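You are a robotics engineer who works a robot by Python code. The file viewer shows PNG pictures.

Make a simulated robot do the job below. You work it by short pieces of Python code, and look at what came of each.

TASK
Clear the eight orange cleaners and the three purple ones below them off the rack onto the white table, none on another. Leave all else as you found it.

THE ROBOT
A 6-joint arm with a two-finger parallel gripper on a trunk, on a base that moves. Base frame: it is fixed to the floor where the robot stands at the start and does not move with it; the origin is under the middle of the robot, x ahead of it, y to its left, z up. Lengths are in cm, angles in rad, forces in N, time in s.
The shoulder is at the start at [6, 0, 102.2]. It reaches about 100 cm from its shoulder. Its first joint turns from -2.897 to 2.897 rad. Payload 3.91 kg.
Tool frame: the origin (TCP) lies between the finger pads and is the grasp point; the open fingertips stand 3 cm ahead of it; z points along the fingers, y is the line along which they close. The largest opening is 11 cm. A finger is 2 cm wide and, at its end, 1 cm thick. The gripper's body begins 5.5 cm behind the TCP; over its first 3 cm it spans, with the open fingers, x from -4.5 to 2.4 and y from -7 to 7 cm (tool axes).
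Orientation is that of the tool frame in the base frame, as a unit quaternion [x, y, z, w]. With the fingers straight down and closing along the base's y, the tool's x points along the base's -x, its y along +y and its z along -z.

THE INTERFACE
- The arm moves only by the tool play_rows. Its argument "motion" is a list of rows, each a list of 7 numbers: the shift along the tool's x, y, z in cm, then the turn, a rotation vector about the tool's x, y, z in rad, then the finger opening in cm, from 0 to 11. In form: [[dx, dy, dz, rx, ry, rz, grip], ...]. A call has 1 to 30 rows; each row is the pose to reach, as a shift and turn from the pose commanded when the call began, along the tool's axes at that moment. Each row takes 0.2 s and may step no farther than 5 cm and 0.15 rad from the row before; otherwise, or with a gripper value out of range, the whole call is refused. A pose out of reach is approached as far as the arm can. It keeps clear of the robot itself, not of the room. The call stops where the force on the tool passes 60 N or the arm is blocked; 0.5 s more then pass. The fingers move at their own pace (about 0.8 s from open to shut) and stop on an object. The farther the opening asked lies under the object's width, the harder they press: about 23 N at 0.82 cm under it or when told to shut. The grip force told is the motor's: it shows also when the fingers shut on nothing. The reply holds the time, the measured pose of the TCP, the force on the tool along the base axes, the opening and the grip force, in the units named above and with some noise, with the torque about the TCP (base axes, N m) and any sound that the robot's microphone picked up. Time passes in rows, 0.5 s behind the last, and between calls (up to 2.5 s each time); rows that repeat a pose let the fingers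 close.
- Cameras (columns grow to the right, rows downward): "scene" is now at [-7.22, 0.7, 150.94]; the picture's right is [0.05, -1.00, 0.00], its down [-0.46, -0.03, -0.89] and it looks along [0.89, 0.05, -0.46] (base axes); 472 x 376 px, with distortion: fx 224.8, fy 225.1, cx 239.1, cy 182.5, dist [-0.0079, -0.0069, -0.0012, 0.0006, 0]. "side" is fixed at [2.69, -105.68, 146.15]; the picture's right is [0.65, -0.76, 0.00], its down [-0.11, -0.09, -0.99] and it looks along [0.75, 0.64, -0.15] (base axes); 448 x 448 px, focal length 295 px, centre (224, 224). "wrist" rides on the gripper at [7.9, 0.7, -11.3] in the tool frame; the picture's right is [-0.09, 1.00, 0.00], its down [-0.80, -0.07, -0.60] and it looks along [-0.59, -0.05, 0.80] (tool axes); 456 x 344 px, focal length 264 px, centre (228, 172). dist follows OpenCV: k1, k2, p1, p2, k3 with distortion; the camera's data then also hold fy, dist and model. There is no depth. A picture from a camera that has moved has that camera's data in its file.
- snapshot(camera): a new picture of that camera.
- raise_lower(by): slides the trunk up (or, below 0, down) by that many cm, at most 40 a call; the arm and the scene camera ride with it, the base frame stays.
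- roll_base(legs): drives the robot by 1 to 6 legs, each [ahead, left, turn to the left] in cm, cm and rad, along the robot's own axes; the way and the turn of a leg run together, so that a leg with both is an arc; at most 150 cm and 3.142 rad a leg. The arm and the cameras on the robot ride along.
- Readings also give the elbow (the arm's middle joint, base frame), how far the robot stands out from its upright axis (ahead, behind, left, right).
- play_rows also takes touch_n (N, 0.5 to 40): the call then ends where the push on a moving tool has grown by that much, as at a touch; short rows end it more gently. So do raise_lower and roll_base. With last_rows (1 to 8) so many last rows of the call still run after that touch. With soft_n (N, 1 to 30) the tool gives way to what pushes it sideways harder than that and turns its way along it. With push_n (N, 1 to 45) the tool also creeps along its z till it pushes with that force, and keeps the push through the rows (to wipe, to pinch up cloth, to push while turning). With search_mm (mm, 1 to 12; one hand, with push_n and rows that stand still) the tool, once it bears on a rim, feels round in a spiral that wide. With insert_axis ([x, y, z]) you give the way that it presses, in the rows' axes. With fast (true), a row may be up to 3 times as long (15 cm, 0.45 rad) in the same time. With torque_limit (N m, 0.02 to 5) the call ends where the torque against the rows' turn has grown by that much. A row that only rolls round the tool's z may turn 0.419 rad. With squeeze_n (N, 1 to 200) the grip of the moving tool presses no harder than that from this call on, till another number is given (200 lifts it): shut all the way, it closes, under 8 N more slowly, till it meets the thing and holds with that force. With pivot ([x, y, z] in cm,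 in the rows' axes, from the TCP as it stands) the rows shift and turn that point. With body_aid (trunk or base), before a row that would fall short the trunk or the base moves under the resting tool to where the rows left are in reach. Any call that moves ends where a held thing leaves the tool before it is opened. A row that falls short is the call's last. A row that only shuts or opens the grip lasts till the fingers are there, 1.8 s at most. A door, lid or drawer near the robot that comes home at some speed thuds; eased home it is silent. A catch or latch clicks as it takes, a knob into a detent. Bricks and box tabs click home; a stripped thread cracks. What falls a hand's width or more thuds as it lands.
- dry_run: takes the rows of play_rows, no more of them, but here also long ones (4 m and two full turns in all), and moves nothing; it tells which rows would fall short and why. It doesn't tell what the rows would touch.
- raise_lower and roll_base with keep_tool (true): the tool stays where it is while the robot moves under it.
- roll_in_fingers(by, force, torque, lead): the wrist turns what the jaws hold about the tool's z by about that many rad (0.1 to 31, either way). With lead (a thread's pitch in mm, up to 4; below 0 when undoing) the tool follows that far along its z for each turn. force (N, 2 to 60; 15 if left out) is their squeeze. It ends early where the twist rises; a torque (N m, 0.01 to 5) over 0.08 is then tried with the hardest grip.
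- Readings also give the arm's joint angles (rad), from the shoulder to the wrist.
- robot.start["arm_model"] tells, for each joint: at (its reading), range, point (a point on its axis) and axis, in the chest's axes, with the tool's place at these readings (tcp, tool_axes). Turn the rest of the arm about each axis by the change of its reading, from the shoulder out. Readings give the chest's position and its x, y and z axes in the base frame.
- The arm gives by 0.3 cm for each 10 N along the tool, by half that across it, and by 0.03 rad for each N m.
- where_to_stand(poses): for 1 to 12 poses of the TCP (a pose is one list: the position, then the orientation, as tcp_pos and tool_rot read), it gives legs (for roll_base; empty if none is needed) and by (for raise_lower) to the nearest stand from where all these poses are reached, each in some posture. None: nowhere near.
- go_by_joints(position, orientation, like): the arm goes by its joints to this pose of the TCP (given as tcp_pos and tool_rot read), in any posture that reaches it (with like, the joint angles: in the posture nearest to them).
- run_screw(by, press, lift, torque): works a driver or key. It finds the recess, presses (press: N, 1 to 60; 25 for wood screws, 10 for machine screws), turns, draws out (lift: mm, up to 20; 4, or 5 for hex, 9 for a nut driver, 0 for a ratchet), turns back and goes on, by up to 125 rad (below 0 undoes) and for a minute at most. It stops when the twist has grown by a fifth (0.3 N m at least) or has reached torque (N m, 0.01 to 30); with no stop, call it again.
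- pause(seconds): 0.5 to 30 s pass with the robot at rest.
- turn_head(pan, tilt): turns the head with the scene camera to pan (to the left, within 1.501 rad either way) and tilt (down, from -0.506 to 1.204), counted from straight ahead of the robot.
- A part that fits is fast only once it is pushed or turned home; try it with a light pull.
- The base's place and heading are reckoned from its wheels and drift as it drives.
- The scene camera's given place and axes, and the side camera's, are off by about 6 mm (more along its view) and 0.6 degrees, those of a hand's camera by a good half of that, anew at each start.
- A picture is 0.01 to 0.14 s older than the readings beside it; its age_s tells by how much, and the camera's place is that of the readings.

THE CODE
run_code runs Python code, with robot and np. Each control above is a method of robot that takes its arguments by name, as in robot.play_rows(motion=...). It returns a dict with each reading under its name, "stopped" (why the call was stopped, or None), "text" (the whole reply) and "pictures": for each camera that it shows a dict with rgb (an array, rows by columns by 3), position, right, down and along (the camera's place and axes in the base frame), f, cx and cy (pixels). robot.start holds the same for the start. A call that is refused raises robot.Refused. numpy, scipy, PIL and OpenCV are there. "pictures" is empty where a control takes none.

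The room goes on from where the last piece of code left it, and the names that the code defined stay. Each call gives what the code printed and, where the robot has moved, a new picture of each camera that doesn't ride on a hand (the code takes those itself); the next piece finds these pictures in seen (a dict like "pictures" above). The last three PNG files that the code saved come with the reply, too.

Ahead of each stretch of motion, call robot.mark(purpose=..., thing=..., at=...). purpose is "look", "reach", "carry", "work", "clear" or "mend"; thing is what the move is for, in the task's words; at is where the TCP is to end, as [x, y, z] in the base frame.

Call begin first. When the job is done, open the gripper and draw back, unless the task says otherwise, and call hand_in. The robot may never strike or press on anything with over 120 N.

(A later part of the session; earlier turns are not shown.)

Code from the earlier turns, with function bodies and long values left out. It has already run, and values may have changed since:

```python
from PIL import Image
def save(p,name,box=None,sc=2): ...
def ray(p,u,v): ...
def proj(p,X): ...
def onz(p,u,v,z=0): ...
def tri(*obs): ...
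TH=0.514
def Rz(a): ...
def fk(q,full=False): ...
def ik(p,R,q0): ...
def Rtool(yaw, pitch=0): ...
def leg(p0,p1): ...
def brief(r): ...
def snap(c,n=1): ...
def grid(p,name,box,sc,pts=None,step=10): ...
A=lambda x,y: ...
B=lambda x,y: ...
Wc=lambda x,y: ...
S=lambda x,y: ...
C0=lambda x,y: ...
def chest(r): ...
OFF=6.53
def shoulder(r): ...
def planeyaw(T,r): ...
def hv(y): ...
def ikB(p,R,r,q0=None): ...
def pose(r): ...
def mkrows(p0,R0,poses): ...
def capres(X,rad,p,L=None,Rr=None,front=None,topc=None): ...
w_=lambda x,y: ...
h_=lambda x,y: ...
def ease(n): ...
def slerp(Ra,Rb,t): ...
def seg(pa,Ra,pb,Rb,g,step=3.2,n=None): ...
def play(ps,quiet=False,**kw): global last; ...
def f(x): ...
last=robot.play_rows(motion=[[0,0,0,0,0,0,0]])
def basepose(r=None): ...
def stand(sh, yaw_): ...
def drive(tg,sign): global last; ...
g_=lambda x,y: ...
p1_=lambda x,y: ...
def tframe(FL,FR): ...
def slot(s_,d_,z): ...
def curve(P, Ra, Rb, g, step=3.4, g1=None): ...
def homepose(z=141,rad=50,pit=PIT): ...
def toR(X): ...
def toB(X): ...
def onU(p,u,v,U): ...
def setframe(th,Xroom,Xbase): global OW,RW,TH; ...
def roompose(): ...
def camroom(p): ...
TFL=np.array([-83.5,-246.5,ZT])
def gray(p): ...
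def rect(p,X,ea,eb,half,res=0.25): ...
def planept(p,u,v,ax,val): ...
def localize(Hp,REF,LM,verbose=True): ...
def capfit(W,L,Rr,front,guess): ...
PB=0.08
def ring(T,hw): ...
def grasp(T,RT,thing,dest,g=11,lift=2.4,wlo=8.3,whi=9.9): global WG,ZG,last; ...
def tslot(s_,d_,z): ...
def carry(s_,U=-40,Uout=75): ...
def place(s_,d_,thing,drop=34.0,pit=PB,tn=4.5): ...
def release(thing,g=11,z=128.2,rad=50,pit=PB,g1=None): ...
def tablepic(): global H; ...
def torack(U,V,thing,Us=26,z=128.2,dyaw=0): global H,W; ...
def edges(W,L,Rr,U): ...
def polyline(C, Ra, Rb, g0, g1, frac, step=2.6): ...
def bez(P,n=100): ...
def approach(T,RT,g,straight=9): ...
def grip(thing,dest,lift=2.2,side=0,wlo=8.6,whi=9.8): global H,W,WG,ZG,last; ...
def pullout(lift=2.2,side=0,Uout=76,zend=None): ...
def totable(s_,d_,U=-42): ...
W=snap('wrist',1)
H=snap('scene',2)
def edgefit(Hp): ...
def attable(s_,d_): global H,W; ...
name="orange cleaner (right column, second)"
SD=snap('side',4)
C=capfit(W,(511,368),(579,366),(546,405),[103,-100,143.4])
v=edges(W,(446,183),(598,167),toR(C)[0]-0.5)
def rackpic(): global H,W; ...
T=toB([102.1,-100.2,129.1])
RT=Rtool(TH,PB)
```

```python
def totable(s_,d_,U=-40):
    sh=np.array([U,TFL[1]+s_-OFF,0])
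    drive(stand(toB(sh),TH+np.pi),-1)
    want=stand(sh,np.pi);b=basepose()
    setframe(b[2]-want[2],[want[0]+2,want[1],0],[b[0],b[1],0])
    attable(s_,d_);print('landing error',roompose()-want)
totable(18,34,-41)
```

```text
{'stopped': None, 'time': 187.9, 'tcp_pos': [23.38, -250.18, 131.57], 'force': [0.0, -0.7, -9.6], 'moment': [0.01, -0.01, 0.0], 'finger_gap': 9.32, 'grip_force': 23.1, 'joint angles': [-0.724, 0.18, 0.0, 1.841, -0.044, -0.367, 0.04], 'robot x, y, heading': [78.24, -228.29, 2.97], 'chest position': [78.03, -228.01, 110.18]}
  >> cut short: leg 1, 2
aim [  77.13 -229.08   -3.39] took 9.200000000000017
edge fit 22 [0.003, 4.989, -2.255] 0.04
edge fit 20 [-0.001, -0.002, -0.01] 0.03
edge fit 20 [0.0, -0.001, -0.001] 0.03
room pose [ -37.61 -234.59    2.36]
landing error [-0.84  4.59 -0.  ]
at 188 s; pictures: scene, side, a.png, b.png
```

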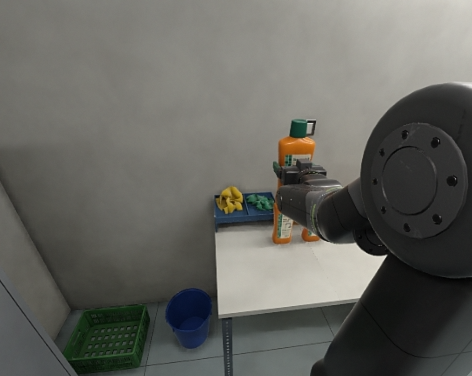

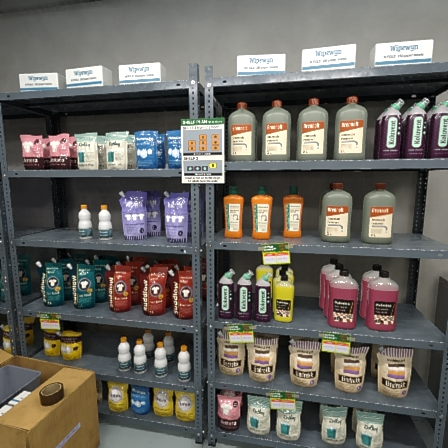

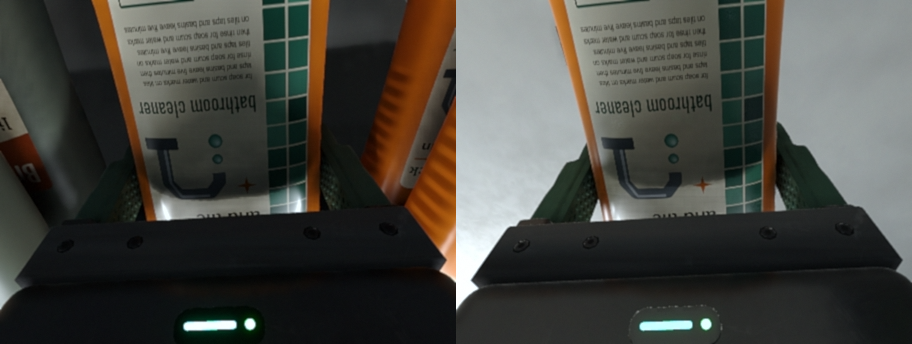

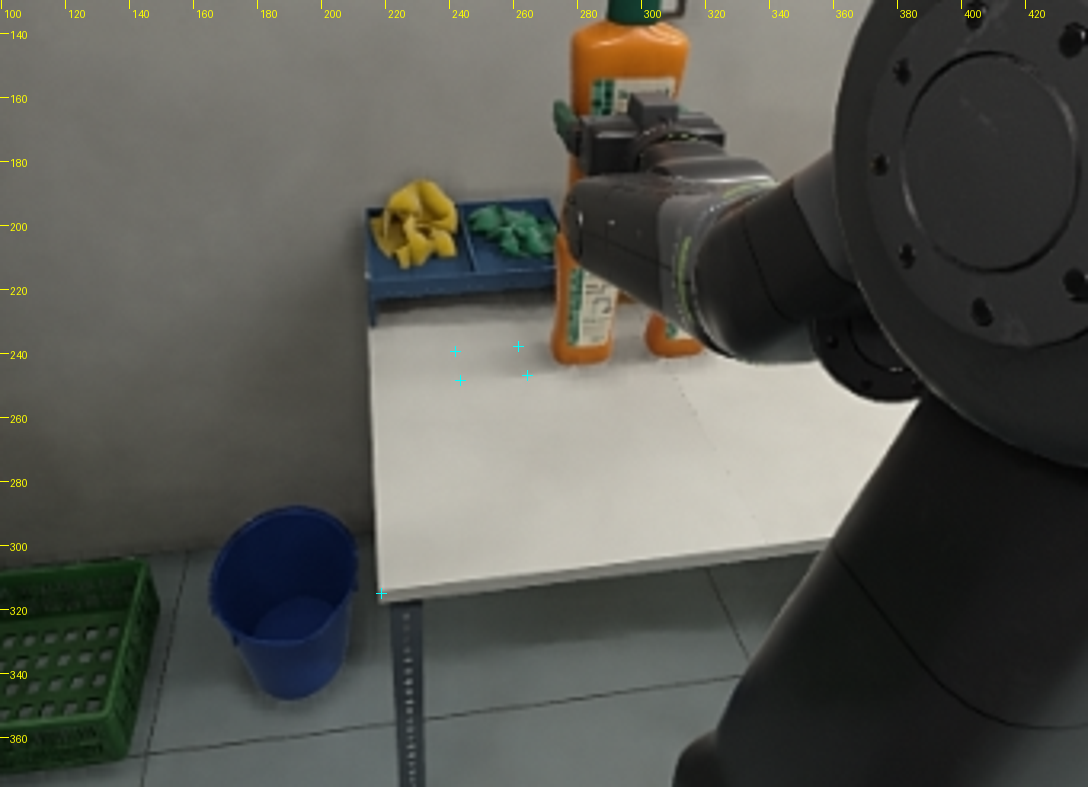

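```python
place(18,34,name,drop=34.15);release(name,z=128.8);tablepic()
```

```text
{'stopped': None, 'time': 191.2, 'tcp_pos': [9.15, -268.84, 96.25], 'force': [-0.1, -0.9, -11.0], 'moment': [0.0, 0.01, -0.01], 'finger_gap': 9.32, 'grip_force': 22.8, 'joint angles': [-0.864, 1.192, 0.0, 1.323, 0.112, -0.866, -0.066], 'robot x, y, heading': [78.24, -228.29, 2.97], 'chest position': [78.04, -228.26, 110.1]}
  >> joints allow a turn about the tool's z of: [2.967, -2.793]
{'stopped': "stopped in row 6: the force on the tool changed by as much as was asked; the commanded pose now lies on the row's line, as far along as the tool got", 'time': 192.9, 'tcp_pos': [9.26, -268.82, 95.23], 'force': [0.1, 1.1, -6.8], 'moment': [-0.01, 0.06, -0.02], 'finger_gap': 9.32, 'grip_force': 22.9, 'joint angles': [-0.864, 1.215, 0.0, 1.314, 0.11, -0.881, -0.065], 'robot x, y, heading': [78.24, -228.29, 2.97], 'chest position': [78.05, -228.25, 110.09]}
  >> joints allow a turn about the tool's z of: [2.967, -2.793]
  >> stopped in row 6: the force on the tool changed by as much as was asked; the commanded pose now lies on the row's line, as far along as the tool got
touch z 95.23 expected 95.07
{'stopped': None, 'time': 193.8, 'tcp_pos': [9.42, -268.82, 94.98], 'force': [0.3, 0.3, -0.1], 'moment': [0.0, 0.0, 0.0], 'finger_gap': 11.02, 'grip_force': 0.0, 'joint angles': [-0.864, 1.218, 0.0, 1.312, 0.112, -0.881, -0.065], 'robot x, y, heading': [78.23, -228.29, 2.97], 'chest position': [78.06, -228.21, 110.15]}
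  >> joints allow a turn about the tool's z of: [2.967, -2.793]
{'stopped': None, 'time': 197.1, 'tcp_pos': [27.43, -250.03, 128.92], 'force': [-0.5, 0.2, -0.5], 'moment': [0.01, 0.0, -0.02], 'finger_gap': 11.02, 'grip_force': 0.1, 'joint angles': [-0.775, 0.145, 0.0, 1.967, 0.01, -0.463, -0.012], 'robot x, y, heading': [78.24, -228.29, 2.97], 'chest position': [78.15, -228.03, 110.02]}
  >> joints allow a turn about the tool's z of: [2.967, -2.967]
at 197 s; pictures: scene, side, c.png
```

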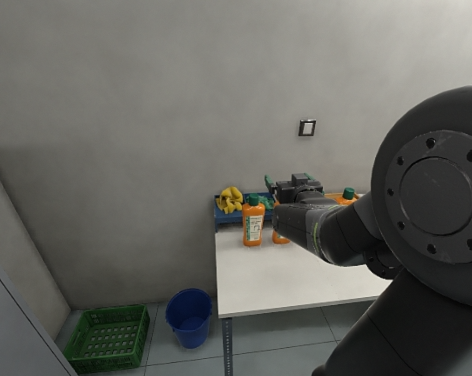

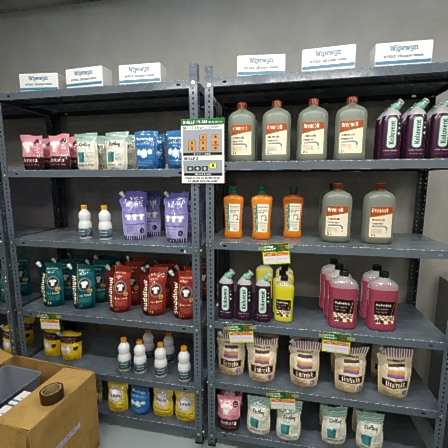

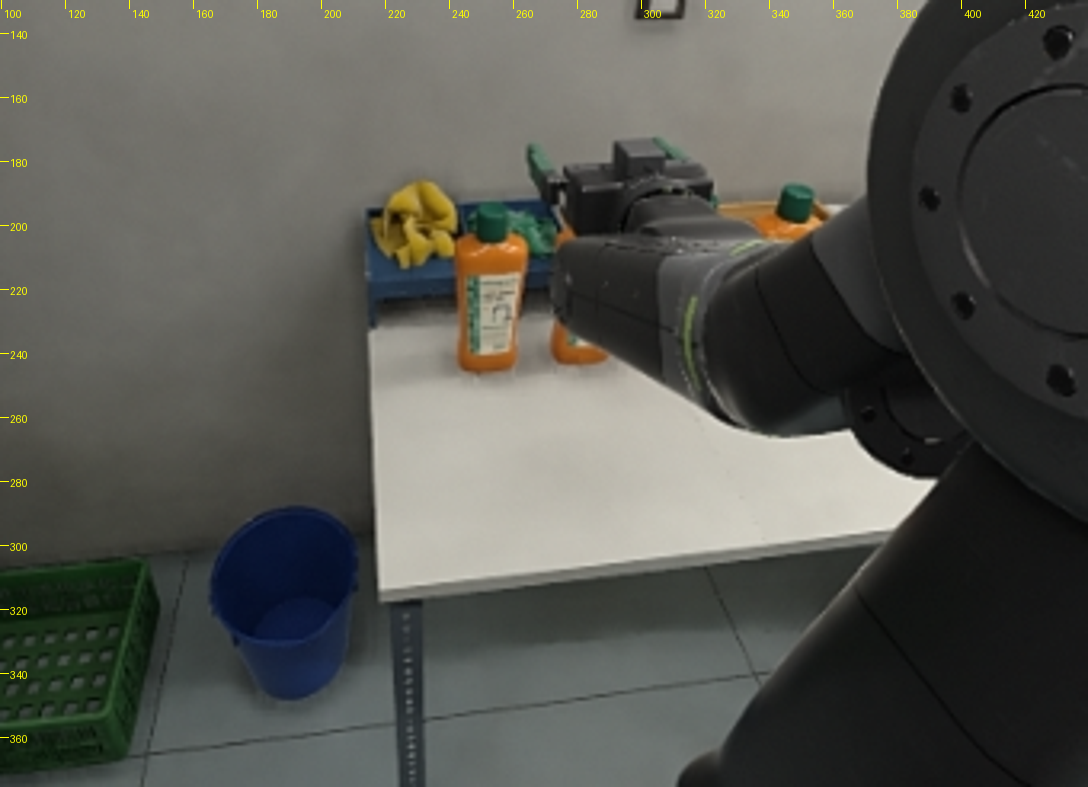

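```python
name="orange cleaner (middle column, second)"
torack(102.3,-84.05,name,Us=27.5,z=128.8)
```

```text
{'stopped': None, 'time': 206.9, 'tcp_pos': [92.68, -38.59, 129.0], 'force': [-0.3, -0.8, 0.0], 'moment': [-0.04, 0.0, 0.0], 'finger_gap': 11.02, 'grip_force': 0.1, 'joint angles': [-0.775, 0.145, 0.0, 1.967, 0.009, -0.466, -0.01], 'robot x, y, heading': [40.33, -56.93, -0.244], 'chest position': [40.51, -56.87, 110.09]}
  >> cut short: leg 1, 2
aim [ 35.33 -59.33   6.11] took 9.800000000000011
loc 17 [ 0.01 -2.08 -0.12] [0.6 0.6 0.4 0.3 0.7 0.3 0.3 0.4 0.6 6.9 0.2 1.  0.7 0.7 0.7 2.4 0.4]
loc 16 [ 0.   -0.01  0.02] [0.1 0.1 0.1 0.1 0.1 0.1 0.1 0.7 0.7 7.3 0.1 0.7 0.1 0.1 2.3 0.4]
room pose [ 25.01 -73.67  -0.79] -0.787
landing error [ 1.73 -0.3  -0.01] tcp [ 79.31 -85.04 129.  ]
at 207 s; pictures: scene, side, a.png
```

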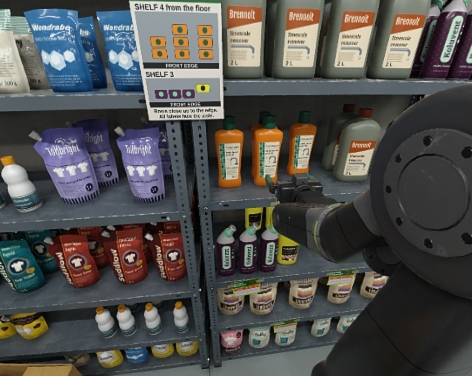

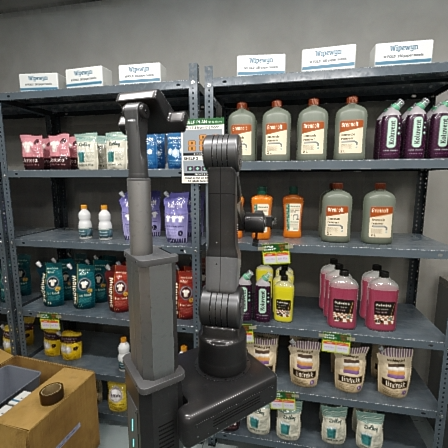

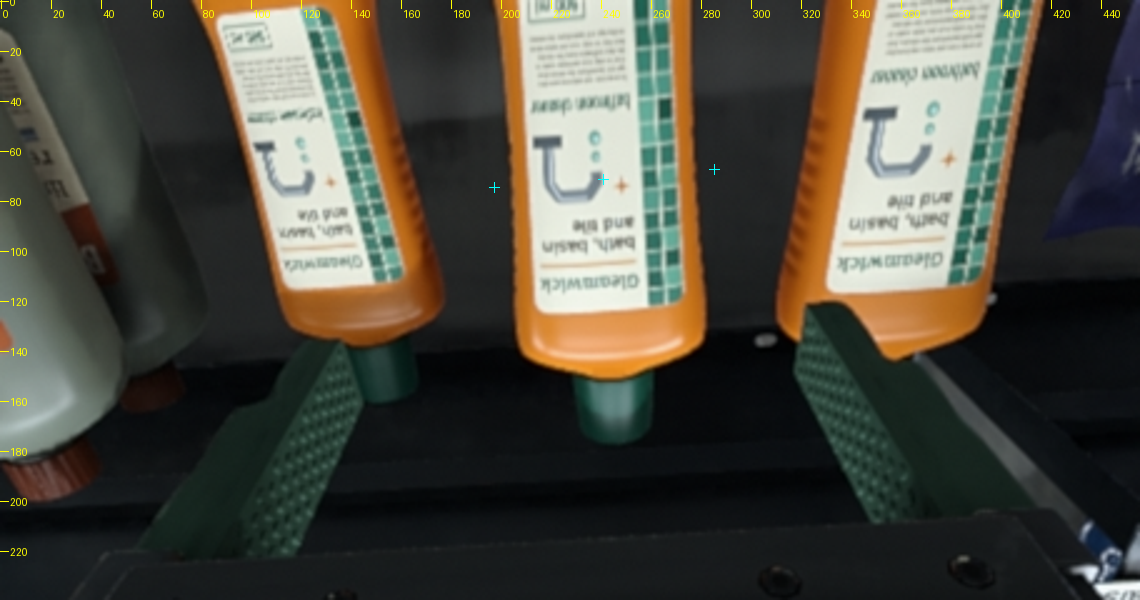

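```python
SD=snap('side',4);p0,R0=pose(last)
grid(SD,'c.png',(225,195,295,265),10,proj(SD,[p0]),10)
C=capfit(W,(576,405),(654,403),(616,446),[103,-84,143.4])
v=edges(W,(513,186),(696,171),toR(C)[0]-0.5)
assert abs(v+84.05)<0.4 and abs(toR(C)[0]-102.3)<1
T=toB([toR(C)[0]-0.1,v,128.8]);RT=Rtool(TH,PB)
robot.mark(purpose="reach",thing=name,at=T.tolist())
approach(T,RT,11,straight=12)
grip(name,tslot(63,22.5,94.7))
pullout(2.0,0,78)
rackpic()
totable(63,22.5,-39)
```

```text
cap [102.03 -84.02 143.39] [ 0.13  0.13 -0.03 -0.03]
edges [101.53 -88.46 128.69] [101.53 -79.48 128.69] mid -83.97049489809856 w 8.97622942477365
{'stopped': None, 'time': 209.1, 'tcp_pos': [111.77, -26.05, 128.54], 'force': [0.5, 0.5, -0.2], 'moment': [-0.02, 0.04, 0.03], 'finger_gap': 11.02, 'grip_force': 0.0, 'joint angles': [-0.791, 0.609, 0.0, 1.342, 0.009, -0.304, -0.01], 'robot x, y, heading': [40.33, -56.93, -0.244], 'chest position': [40.55, -56.85, 110.04]}
  >> joints allow a turn about the tool's z of: [2.967, -2.967]
arrived [102.13 -84.17 128.54] aim [101.93 -83.97 128.8 ]
{'stopped': None, 'time': 210.3, 'tcp_pos': [111.56, -25.99, 128.52], 'force': [-0.9, 1.4, 0.1], 'moment': [0.04, 0.0, -0.02], 'finger_gap': 9.22, 'grip_force': 22.6, 'joint angles': [-0.791, 0.607, 0.0, 1.342, 0.01, -0.298, -0.012], 'robot x, y, heading': [40.33, -56.93, -0.244], 'chest position': [40.54, -56.82, 110.04]}
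  >> mean force: [-0.77, 0.41, -0.13]
  >> joints allow a turn about the tool's z of: [2.967, -2.967]
{'stopped': None, 'time': 213.1, 'tcp_pos': [91.1, -38.42, 130.62], 'force': [-0.5, 1.0, -9.8], 'moment': [0.03, 0.01, 0.0], 'finger_gap': 9.22, 'grip_force': 22.9, 'joint angles': [-0.799, 0.077, 0.0, 1.965, 0.03, -0.391, -0.028], 'robot x, y, heading': [40.33, -56.93, -0.244], 'chest position': [40.51, -56.89, 110.04]}
  >> joints allow a turn about the tool's z of: [2.967, -2.967]
{'stopped': None, 'time': 221.0, 'tcp_pos': [5.39, -213.64, 130.57], 'force': [-0.7, -0.5, -10.4], 'moment': [-0.04, 0.02, 0.0], 'finger_gap': 9.22, 'grip_force': 23.0, 'joint angles': [-0.796, 0.077, 0.0, 1.967, 0.021, -0.391, -0.021], 'robot x, y, heading': [54.82, -191.54, 2.973], 'chest position': [54.49, -191.65, 110.14]}
  >> cut short: leg 1, 2
aim [  51.45 -191.     -3.38] took 7.900000000000006
edge fit 24 [-0.012, -0.0, -0.672] 0.02
edge fit 24 [0.0, -0.008, -0.002] 0.03
edge fit 24 [-0.0, -0.0, -0.0] 0.03
room pose [ -32.71 -192.91    2.38]
landing error [2.07 1.27 0.01]
at 221 s; pictures: scene, side, c.png, a.png, b.png
```

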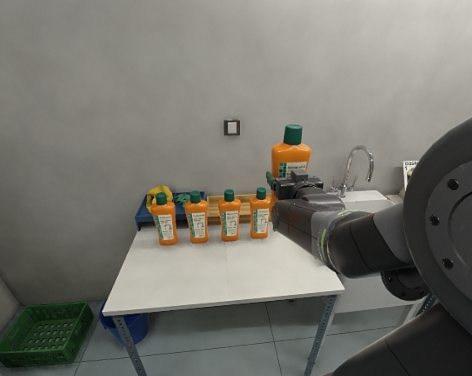

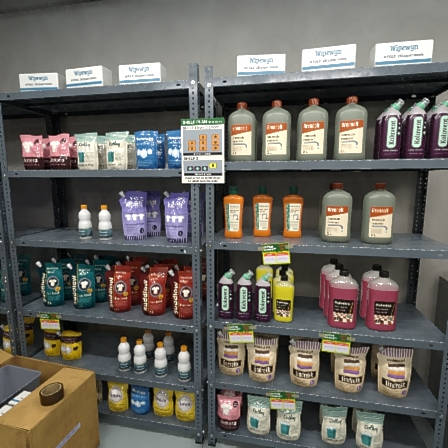

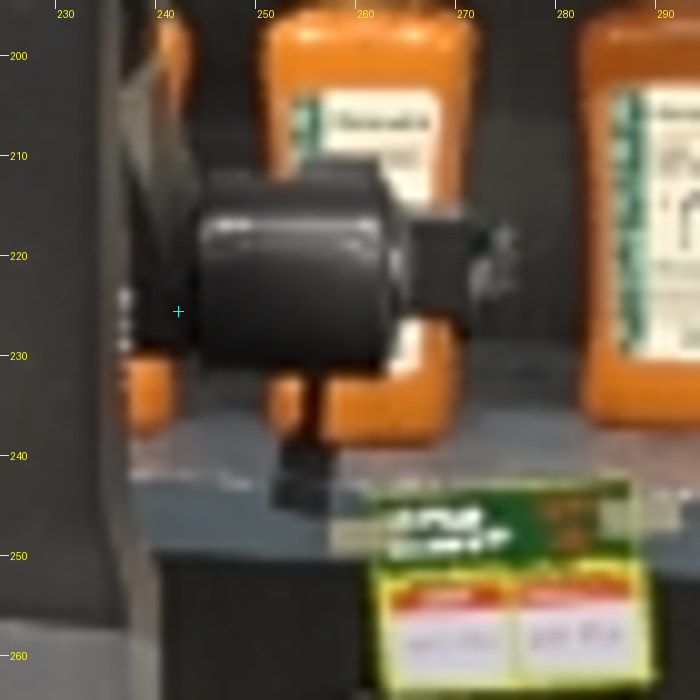

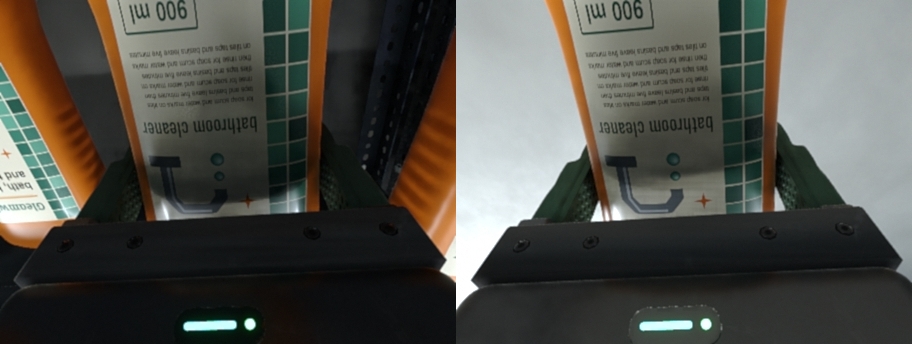

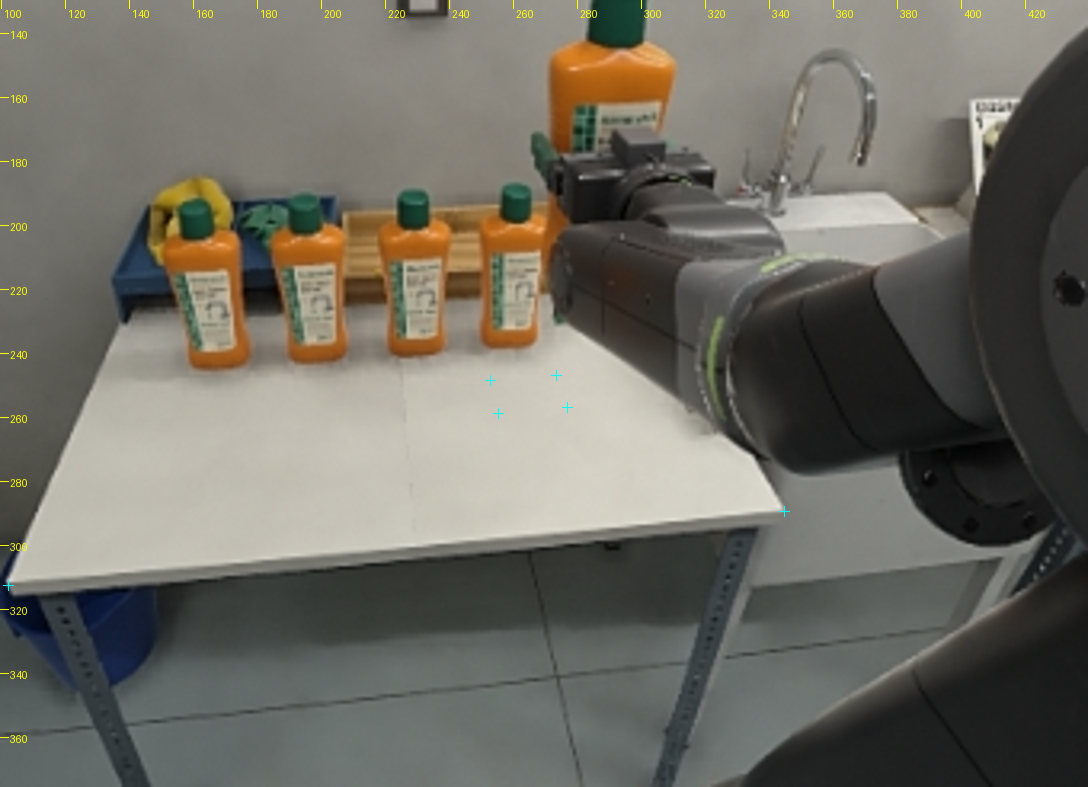

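```python
place(63,22.5,name,drop=34.1);release(name,z=128.2);tablepic()
```

```text
{'stopped': None, 'time': 224.7, 'tcp_pos': [-10.92, -224.84, 95.67], 'force': [-0.9, -0.5, -10.2], 'moment': [0.01, 0.03, -0.03], 'finger_gap': 9.22, 'grip_force': 23.4, 'joint angles': [-0.794, 1.148, 0.0, 1.55, 0.037, -1.051, -0.019], 'robot x, y, heading': [54.85, -191.5, 2.975], 'chest position': [54.46, -191.61, 110.14]}
  >> joints allow a turn about the tool's z of: [2.967, -2.967]
{'stopped': "stopped in row 6: the force on the tool changed by as much as was asked; the commanded pose now lies on the row's line, as far along as the tool got", 'time': 226.5, 'tcp_pos': [-11.11, -225.03, 94.4], 'force': [-0.7, 1.2, -7.9], 'moment': [-0.02, 0.01, -0.03], 'finger_gap': 9.22, 'grip_force': 23.3, 'joint angles': [-0.794, 1.18, 0.0, 1.534, 0.038, -1.065, -0.019], 'robot x, y, heading': [54.85, -191.5, 2.975], 'chest position': [54.47, -191.61, 110.13]}
  >> joints allow a turn about the tool's z of: [2.967, -2.967]
  >> stopped in row 6: the force on the tool changed by as much as was asked; the commanded pose now lies on the row's line, as far along as the tool got
touch z 94.4 expected 94.42000000000002
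{'stopped': None, 'time': 228.0, 'tcp_pos': [-11.09, -224.9, 94.27], 'force': [-0.1, 0.1, 0.2], 'moment': [0.01, 0.02, 0.0], 'finger_gap': 11.01, 'grip_force': 0.0, 'joint angles': [-0.794, 1.183, 0.0, 1.531, 0.037, -1.063, -0.017], 'robot x, y, heading': [54.85, -191.5, 2.975], 'chest position': [54.46, -191.63, 110.11]}
  >> joints allow a turn about the tool's z of: [2.967, -2.967]
{'stopped': None, 'time': 231.1, 'tcp_pos': [4.02, -213.59, 128.08], 'force': [-0.2, -0.2, -0.1], 'moment': [-0.02, -0.01, 0.01], 'finger_gap': 11.01, 'grip_force': 0.0, 'joint angles': [-0.773, 0.159, 0.0, 1.988, -0.014, -0.499, 0.016], 'robot x, y, heading': [54.85, -191.5, 2.975], 'chest position': [54.55, -191.46, 109.98]}
  >> joints allow a turn about the tool's z of: [2.967, -2.967]
at 231 s; pictures: scene, side, c.png
```

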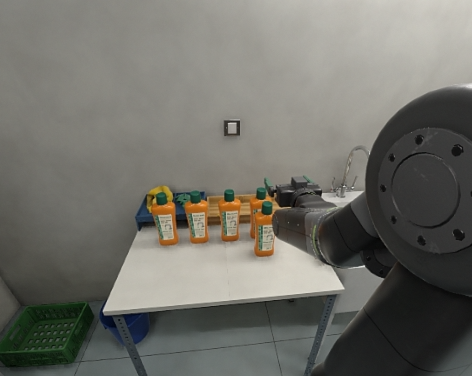

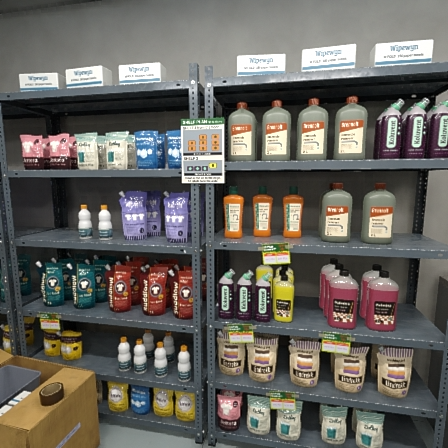

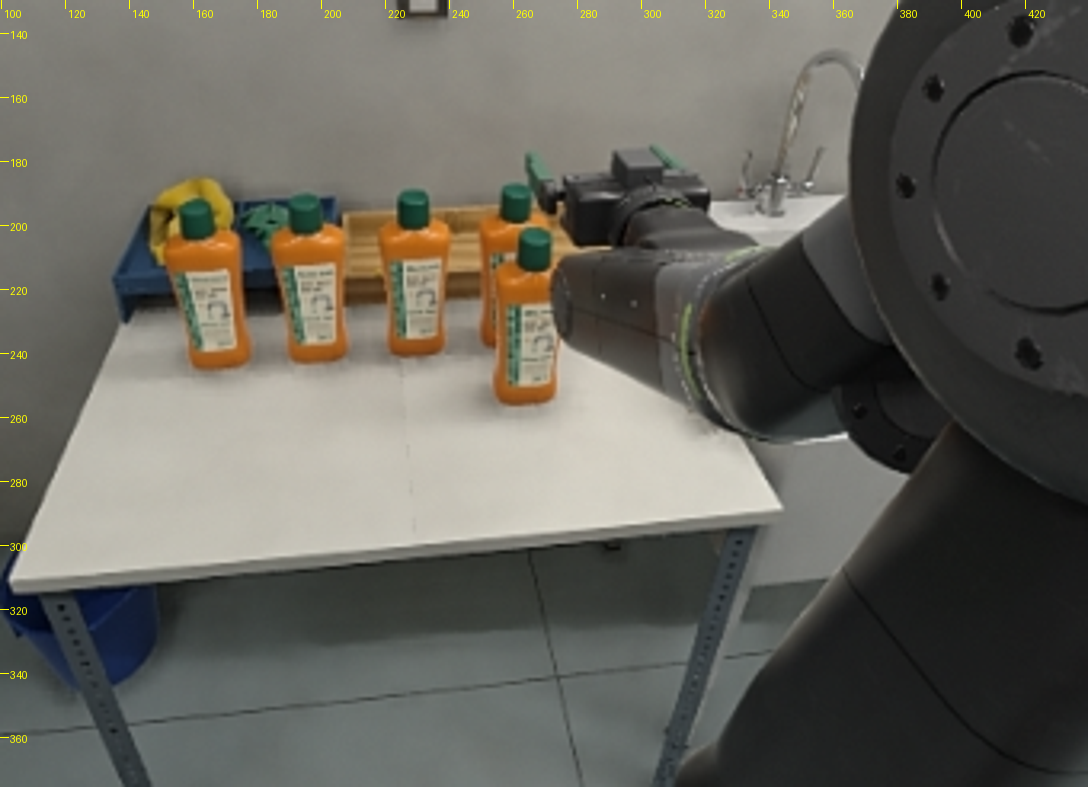

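```python
name="orange cleaner (left column, second)"
torack(102.0,-69.9,name,Us=27,z=128.2,dyaw=0.05)
```

```text
{'stopped': None, 'time': 239.4, 'tcp_pos': [77.56, -30.03, 127.99], 'force': [-0.6, 0.0, -0.6], 'moment': [0.01, -0.03, 0.01], 'finger_gap': 11.01, 'grip_force': 0.0, 'joint angles': [-0.775, 0.159, 0.0, 1.988, -0.012, -0.501, 0.014], 'robot x, y, heading': [26.97, -51.38, -0.184], 'chest position': [26.53, -51.12, 110.15]}
  >> cut short: leg 1, 2
aim [ 26.57 -51.49   6.15] took 8.300000000000011
loc 16 [-0.02  3.16 -0.32] [ 0.5  0.8  0.7  1.   0.6  0.9  0.3  1.  14.2  0.4  1.3  0.4  0.5  3.2  1.   1. ]
loc 16 [-0.   -0.01  0.05] [0.2 0.1 0.9 0.9 1.  1.1 0.5 0.5 0.5 0.4 1.  0.8 0.9 3.1 0.8 0.8]
room pose [ 19.89 -63.01  -0.7 ] -0.703
landing error [-2.45  0.19  0.02] tcp [ 74.41 -69.57 127.99]
at 239 s; pictures: scene, side, a.png
```

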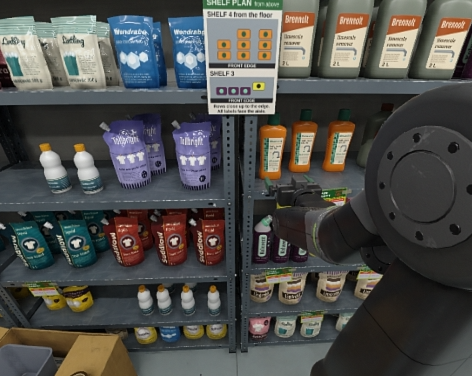

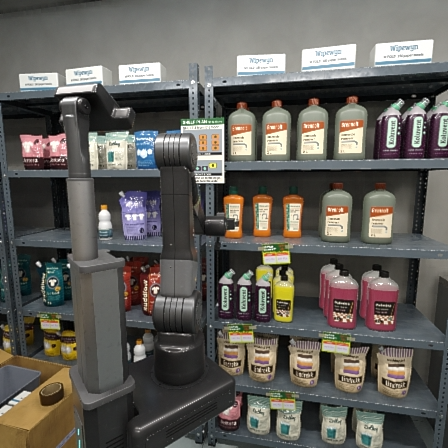

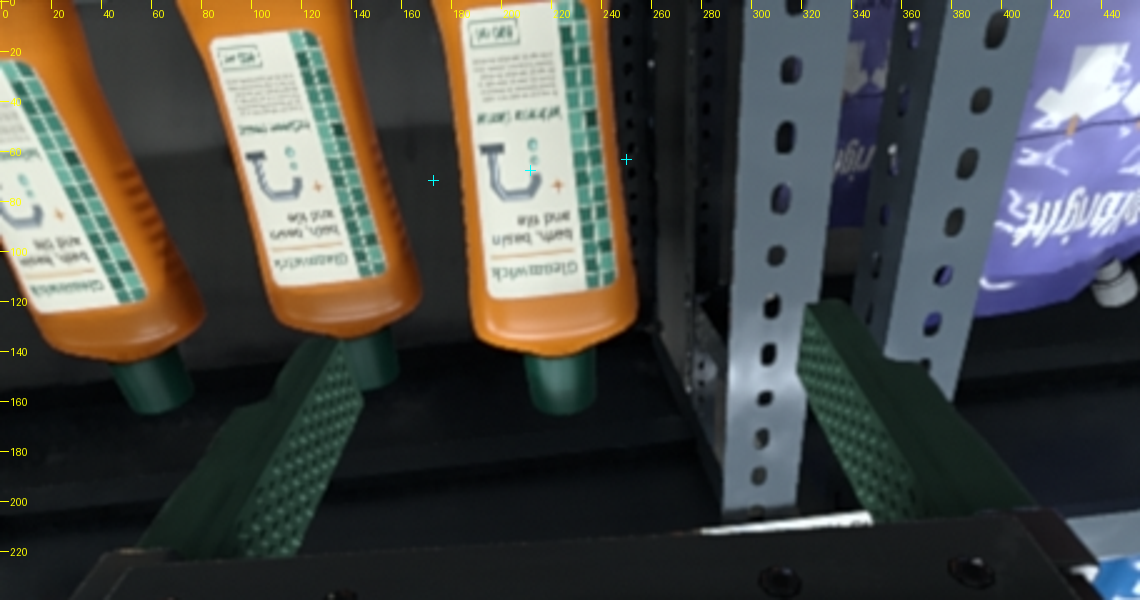

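```python
C=capfit(W,(527,378),(597,376),(563,415),[102,-70,143.4])
capfit(W,(119,380),(187,370),(157,414),[109,-100,143.4])
v=edges(W,(461,177),(620,161),toR(C)[0]-0.5)
edges(W,(243,190),(388,175),108.5)
print('post',onU(W,*w_(735,180),90),onU(W,*w_(832,180),90))
print(ikB(toB([102,v,129.5]),Rtool(TH+0.05,PB),last))
```

```text
cap [102.15 -69.31 143.39] [ 0.19  0.19 -0.04 -0.04]
cap [ 109.29 -100.04  143.42] [-0.28 -0.28  0.05  0.05]
edges [101.65 -73.73 128.17] [101.65 -64.76 128.25] mid -69.24465252301252 w 8.964379830242379
edges [108.5  -88.56 128.75] [108.5  -79.11 128.81] mid -83.8354771803194 w 9.447928389026245
post [ 90.   -61.58 127.31] [ 90.   -57.55 127.73]
(array([-0.75,  0.71,  0.  ,  1.15, -0.01, -0.21,  0.01]), np.float64(1.1518464880755047e-14))
at 239 s; pictures: none, as the robot has not moved
```

```python
T=toB([102.0,-69.28,128.2]);RT=Rtool(TH+0.06,PB)
robot.mark(purpose="reach",thing=name,at=T.tolist())
approach(T,RT,11,straight=17)
grip(name,tslot(48,22.5,94.1))
pullout(1.1,-2.2,77)
rackpic()
totable(48,22.5,-39)
```

```text
{'stopped': None, 'time': 242.0, 'tcp_pos': [101.28, -15.83, 128.15], 'force': [-0.6, -0.3, -0.6], 'moment': [0.04, -0.01, 0.0], 'finger_gap': 11.01, 'grip_force': 0.0, 'joint angles': [-0.752, 0.716, 0.0, 1.183, -0.054, -0.251, 0.054], 'robot x, y, heading': [26.97, -51.38, -0.184], 'chest position': [26.76, -51.2, 110.13]}
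  >> joints allow a turn about the tool's z of: [2.967, -2.967]
arrived [102.05 -69.01 128.15] aim [102.   -69.28 128.2 ]
{'stopped': None, 'time': 243.9, 'tcp_pos': [101.26, -15.85, 128.12], 'force': [0.2, -0.8, -0.7], 'moment': [-0.05, -0.05, -0.02], 'finger_gap': 9.12, 'grip_force': 22.9, 'joint angles': [-0.752, 0.712, 0.0, 1.185, -0.054, -0.244, 0.054], 'robot x, y, heading': [26.97, -51.38, -0.184], 'chest position': [26.69, -51.14, 110.13]}
  >> mean force: [0.23, -0.27, -0.03]
  >> joints allow a turn about the tool's z of: [2.967, -2.967]
{'stopped': None, 'time': 247.2, 'tcp_pos': [80.79, -30.39, 129.16], 'force': [-0.1, 0.4, -9.8], 'moment': [0.0, 0.03, -0.02], 'finger_gap': 9.12, 'grip_force': 23.3, 'joint angles': [-0.714, 0.202, 0.0, 1.913, -0.115, -0.464, 0.101], 'robot x, y, heading': [26.97, -51.38, -0.184], 'chest position': [26.52, -51.28, 110.12]}
  >> joints allow a turn about the tool's z of: [2.793, -3.142]
{'stopped': None, 'time': 256.2, 'tcp_pos': [0.7, -226.88, 129.21], 'force': [-0.3, -0.1, -9.6], 'moment': [0.01, -0.03, 0.0], 'finger_gap': 9.12, 'grip_force': 22.4, 'joint angles': [-0.714, 0.202, 0.0, 1.913, -0.112, -0.464, 0.098], 'robot x, y, heading': [55.05, -206.54, 2.943], 'chest position': [55.08, -206.67, 110.04]}
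  >> cut short: leg 1, 2
aim [  52.03 -205.42   -3.4 ] took 9.0
edge fit 24 [-0.003, 2.013, 0.818] 0.04
edge fit 24 [-0.0, -0.013, -0.008] 0.05
edge fit 24 [0.0, 0.0, 0.0] 0.05
room pose [ -34.93 -208.59    2.37]
landing error [-0.16  0.59  0.  ]
at 256 s; pictures: scene, side, a.png, b.png
```

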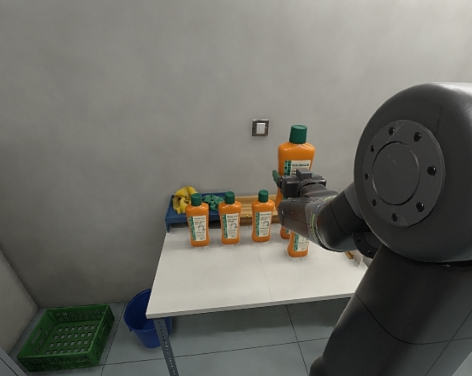

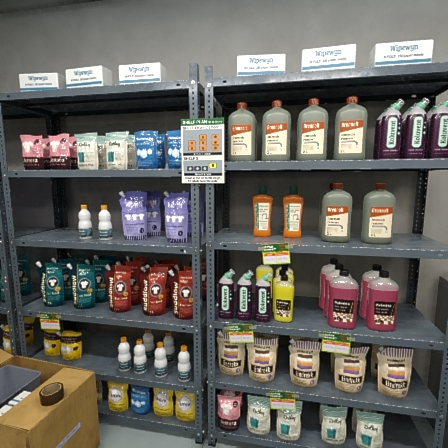

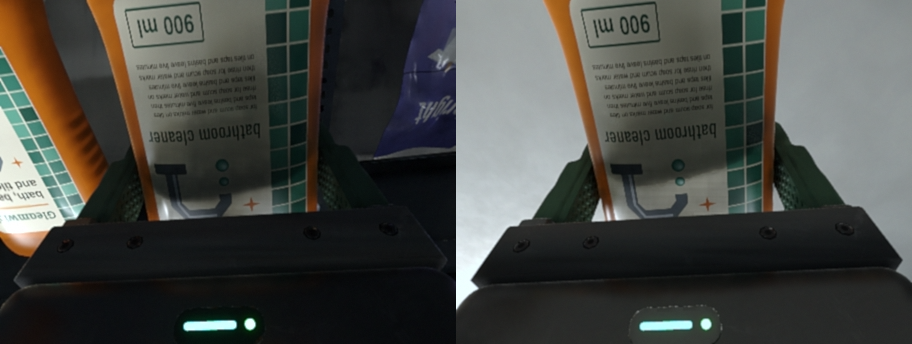

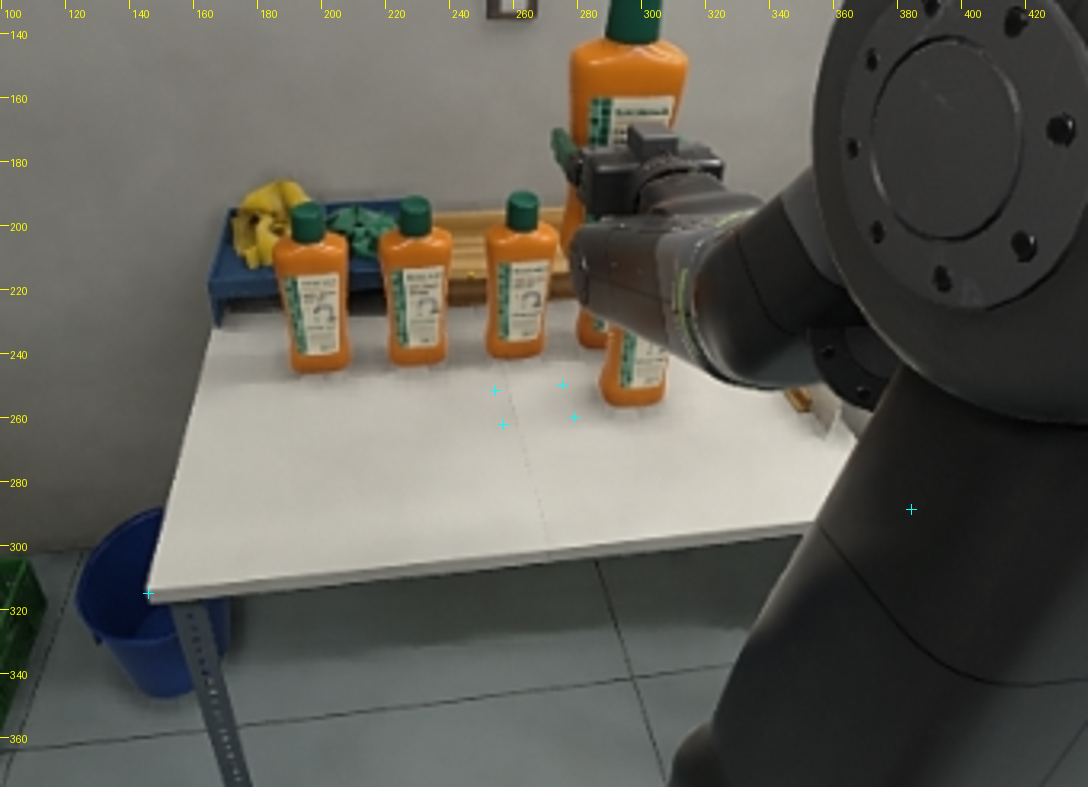

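```python
place(48,22.5,name,drop=34.1);release(name,z=128.6);tablepic()
```

```text
{'stopped': None, 'time': 259.1, 'tcp_pos': [-10.15, -237.03, 95.01], 'force': [1.0, -0.1, -9.2], 'moment': [0.0, -0.02, 0.01], 'finger_gap': 9.12, 'grip_force': 22.8, 'joint angles': [-0.784, 1.152, 0.0, 1.6, 0.012, -1.101, -0.002], 'robot x, y, heading': [55.06, -206.54, 2.943], 'chest position': [54.99, -206.92, 110.08]}
  >> joints allow a turn about the tool's z of: [2.967, -2.967]
{'stopped': "stopped in row 6: the force on the tool changed by as much as was asked; the commanded pose now lies on the row's line, as far along as the tool got", 'time': 260.7, 'tcp_pos': [-10.32, -236.9, 93.98], 'force': [0.3, 0.4, -8.5], 'moment': [-0.05, 0.04, -0.02], 'finger_gap': 9.12, 'grip_force': 22.7, 'joint angles': [-0.782, 1.176, 0.0, 1.588, 0.01, -1.114, -0.002], 'robot x, y, heading': [55.06, -206.54, 2.943], 'chest position': [55.0, -206.91, 110.07]}
  >> joints allow a turn about the tool's z of: [2.967, -2.967]
  >> stopped in row 6: the force on the tool changed by as much as was asked; the commanded pose now lies on the row's line, as far along as the tool got
touch z 93.98 expected 94.02000000000001
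{'stopped': None, 'time': 261.4, 'tcp_pos': [-10.16, -237.01, 93.88], 'force': [0.9, -0.3, -0.1], 'moment': [0.02, -0.02, -0.01], 'finger_gap': 11.02, 'grip_force': 0.0, 'joint angles': [-0.782, 1.185, 0.0, 1.583, 0.01, -1.124, -0.002], 'robot x, y, heading': [55.06, -206.54, 2.943], 'chest position': [55.07, -206.82, 110.15]}
  >> joints allow a turn about the tool's z of: [2.967, -2.967]
{'stopped': None, 'time': 265.2, 'tcp_pos': [3.81, -227.54, 128.77], 'force': [-0.6, 0.0, 0.6], 'moment': [-0.01, 0.01, -0.01], 'finger_gap': 11.02, 'grip_force': 0.0, 'joint angles': [-0.777, 0.152, 0.0, 1.967, 0.009, -0.469, -0.005], 'robot x, y, heading': [55.06, -206.54, 2.943], 'chest position': [55.17, -206.74, 110.04]}
  >> joints allow a turn about the tool's z of: [2.967, -2.967]
at 265 s; pictures: scene, side, c.png
```

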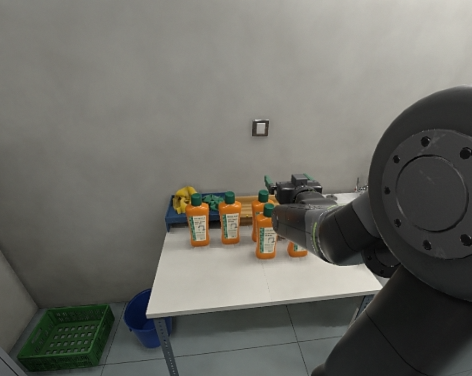

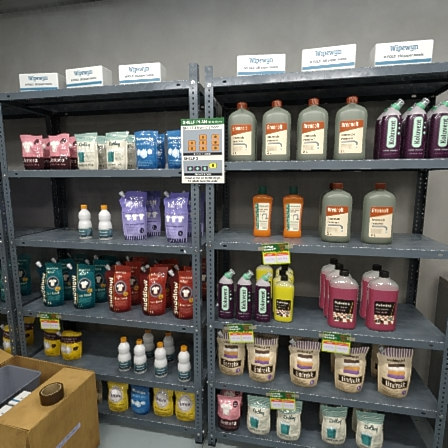

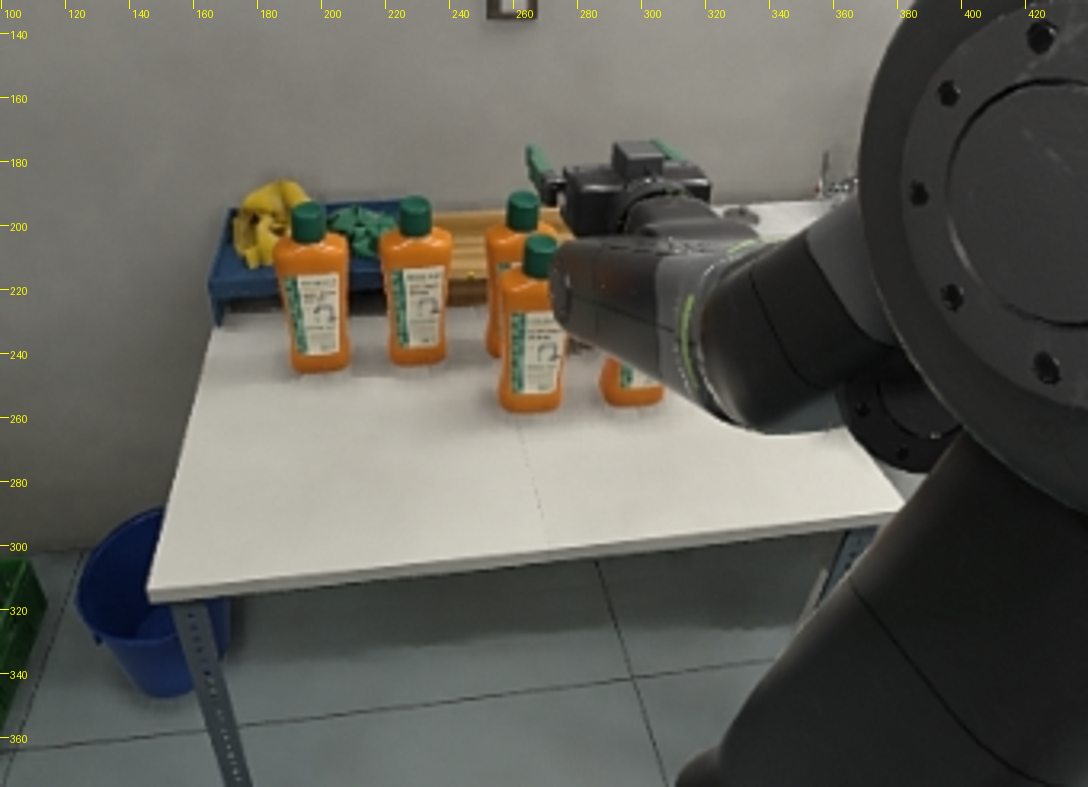

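```python
name="orange cleaner (middle column, rear)"
torack(109.3,-83.9,name,Us=31,z=128.6)
```

```text
{'stopped': None, 'time': 273.9, 'tcp_pos': [79.55, -35.85, 128.8], 'force': [0.1, -0.5, 1.9], 'moment': [0.01, -0.03, 0.01], 'finger_gap': 11.02, 'grip_force': 0.0, 'joint angles': [-0.777, 0.152, 0.0, 1.965, 0.009, -0.469, -0.007], 'robot x, y, heading': [28.51, -57.1, -0.188], 'chest position': [28.39, -57.13, 110.18]}
  >> cut short: leg 1, 2
aim [ 32.32 -57.55   6.08] took 8.699999999999989
loc 14 [-0.08  9.79 -2.64] [0.1 0.8 1.5 3.9 1.  0.6 9.4 0.2 0.7 0.9 0.7 2.2 0.4 0.5]
loc 17 [ 0.01 -0.07 -0.31] [ 0.1  0.7  0.9  0.8  0.1  0.3  0.1  0.7  0.5 10.3  0.5  0.5  0.1  0.7  2.7  0.8  0.9]
room pose [ 20.99 -69.96  -0.71] -0.711
landing error [-5.79  3.26  0.07] tcp [ 75.82 -77.04 128.8 ]
at 274 s; pictures: scene, side, a.png
```

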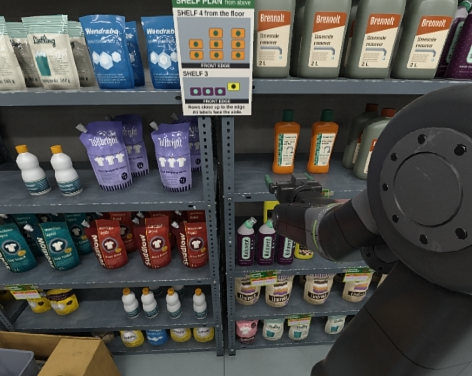

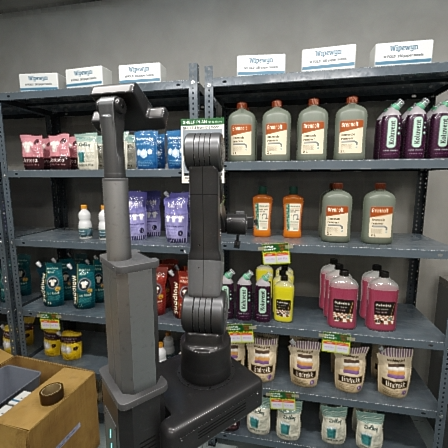

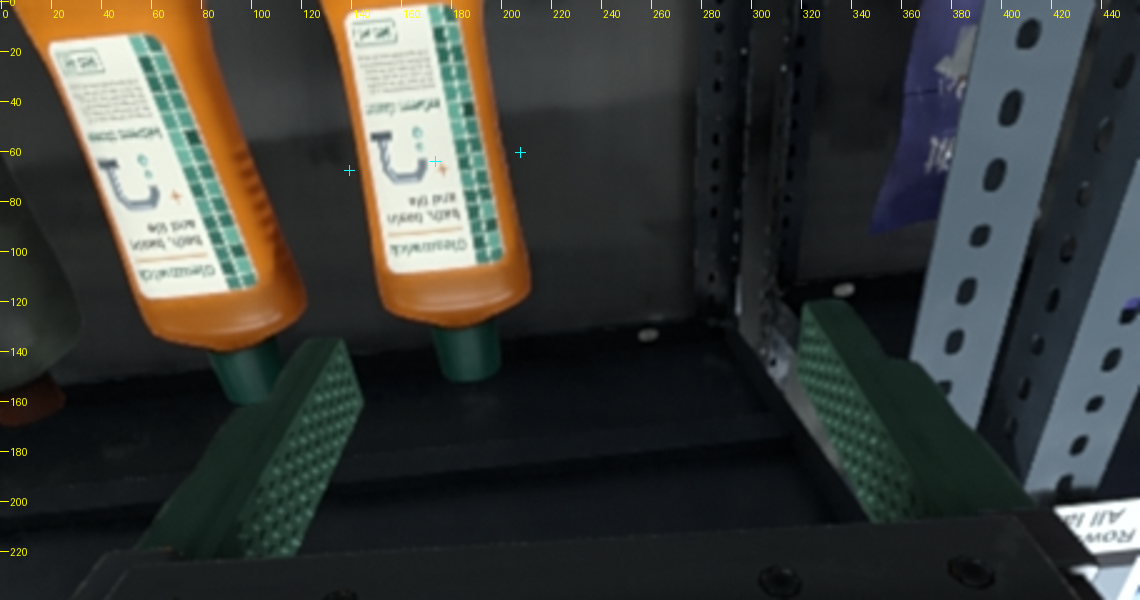

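```python
C=capfit(W,(434,348),(501,344),(470,383),[109,-84,143.4])
v=edges(W,(361,170),(504,154),toR(C)[0]-0.5)
T=toB([109.2,v,128.5]);dy=planeyaw(T,last)-TH;print(dy)
for pit in (0.08,0.0):
  for z in(128.5,130.5):
    print(pit,z,ikB(toB([109.2,v,z]),Rtool(TH-0.03,pit),last))
```

```text
cap [108.75 -83.87 143.37] [ 0.39  0.39 -0.08 -0.08]
edges [108.25 -88.36 128.59] [108.25 -79.36 128.53] mid -83.8582549128123 w 8.994706358794573
-0.041256701843622956
0.08 128.5 (array([-0.66,  0.87,  0.  ,  0.91, -0.12, -0.13,  0.11]), np.float64(4.900551896723541e-14))
0.08 130.5 (array([-0.66,  0.85,  0.  ,  0.89, -0.17, -0.1 ,  0.17]), np.float64(9.23828243746276e-13))
0.0 128.5 (array([-0.67,  0.88,  0.  ,  0.93, -0.06, -0.24,  0.06]), np.float64(2.379231142564022e-11))
0.0 130.5 (array([-0.67,  0.86,  0.  ,  0.91, -0.08, -0.2 ,  0.07]), np.float64(3.5614543083846e-14))
at 274 s; pictures: none, as the robot has not moved
```

```python
T=toB([108.9,v,128.5]);RT=Rtool(TH-0.03,0.0)
robot.mark(purpose="reach",thing=name,at=T.tolist())
approach(T,RT,11,straight=13)
grip(name,tslot(33,22.5,94.4))
pullout(2.0,2.0,77)
rackpic()
totable(33,22.5,-39)
```

```text
{'stopped': None, 'time': 277.7, 'tcp_pos': [111.52, -25.14, 128.64], 'force': [0.3, -0.1, -0.4], 'moment': [0.01, -0.02, -0.01], 'finger_gap': 11.02, 'grip_force': 0.0, 'joint angles': [-0.665, 0.862, 0.0, 0.955, -0.061, -0.246, 0.061], 'robot x, y, heading': [28.51, -57.1, -0.188], 'chest position': [28.49, -57.06, 110.19]}
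  >> joints allow a turn about the tool's z of: [2.967, -3.142]
arrived [108.86 -83.72 128.64] aim [108.9  -83.86 128.5 ]
{'stopped': None, 'time': 279.4, 'tcp_pos': [111.48, -25.15, 128.38], 'force': [0.3, -0.7, -3.0], 'moment': [0.06, -0.03, -0.01], 'finger_gap': 9.19, 'grip_force': 23.1, 'joint angles': [-0.665, 0.86, 0.0, 0.956, -0.054, -0.25, 0.056], 'robot x, y, heading': [28.51, -57.1, -0.188], 'chest position': [28.54, -57.06, 110.18]}
  >> mean force: [0.7, -0.8, -0.17]
  >> joints allow a turn about the tool's z of: [2.967, -3.142]
{'stopped': None, 'time': 282.9, 'tcp_pos': [82.84, -39.39, 130.39], 'force': [-0.2, -0.5, -9.6], 'moment': [0.01, -0.01, -0.01], 'finger_gap': 9.19, 'grip_force': 22.8, 'joint angles': [-0.681, 0.185, 0.0, 1.929, 0.005, -0.545, -0.002], 'robot x, y, heading': [28.51, -57.1, -0.188], 'chest position': [28.28, -57.05, 109.99]}
  >> joints allow a turn about the tool's z of: [2.967, -2.967]
{'stopped': None, 'time': 292.0, 'tcp_pos': [5.89, -237.66, 130.23], 'force': [-0.8, -0.4, -9.9], 'moment': [0.01, 0.01, -0.01], 'finger_gap': 9.19, 'grip_force': 22.3, 'joint angles': [-0.679, 0.185, 0.0, 1.93, 0.0, -0.548, 0.003], 'robot x, y, heading': [59.81, -218.44, 2.98], 'chest position': [59.98, -218.62, 110.11]}
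  >> cut short: leg 1, 2
aim [  57.22 -218.56   -3.4 ] took 9.100000000000023
edge fit 24 [-0.027, 0.787, 1.319] 0.05
edge fit 23 [0.001, -0.0, 0.003] 0.03
edge fit 22 [-0.0, -0.001, -0.002] 0.03
room pose [ -34.12 -223.19    2.39]
landing error [0.66 0.99 0.03]
at 292 s; pictures: scene, side, a.png, b.png
```

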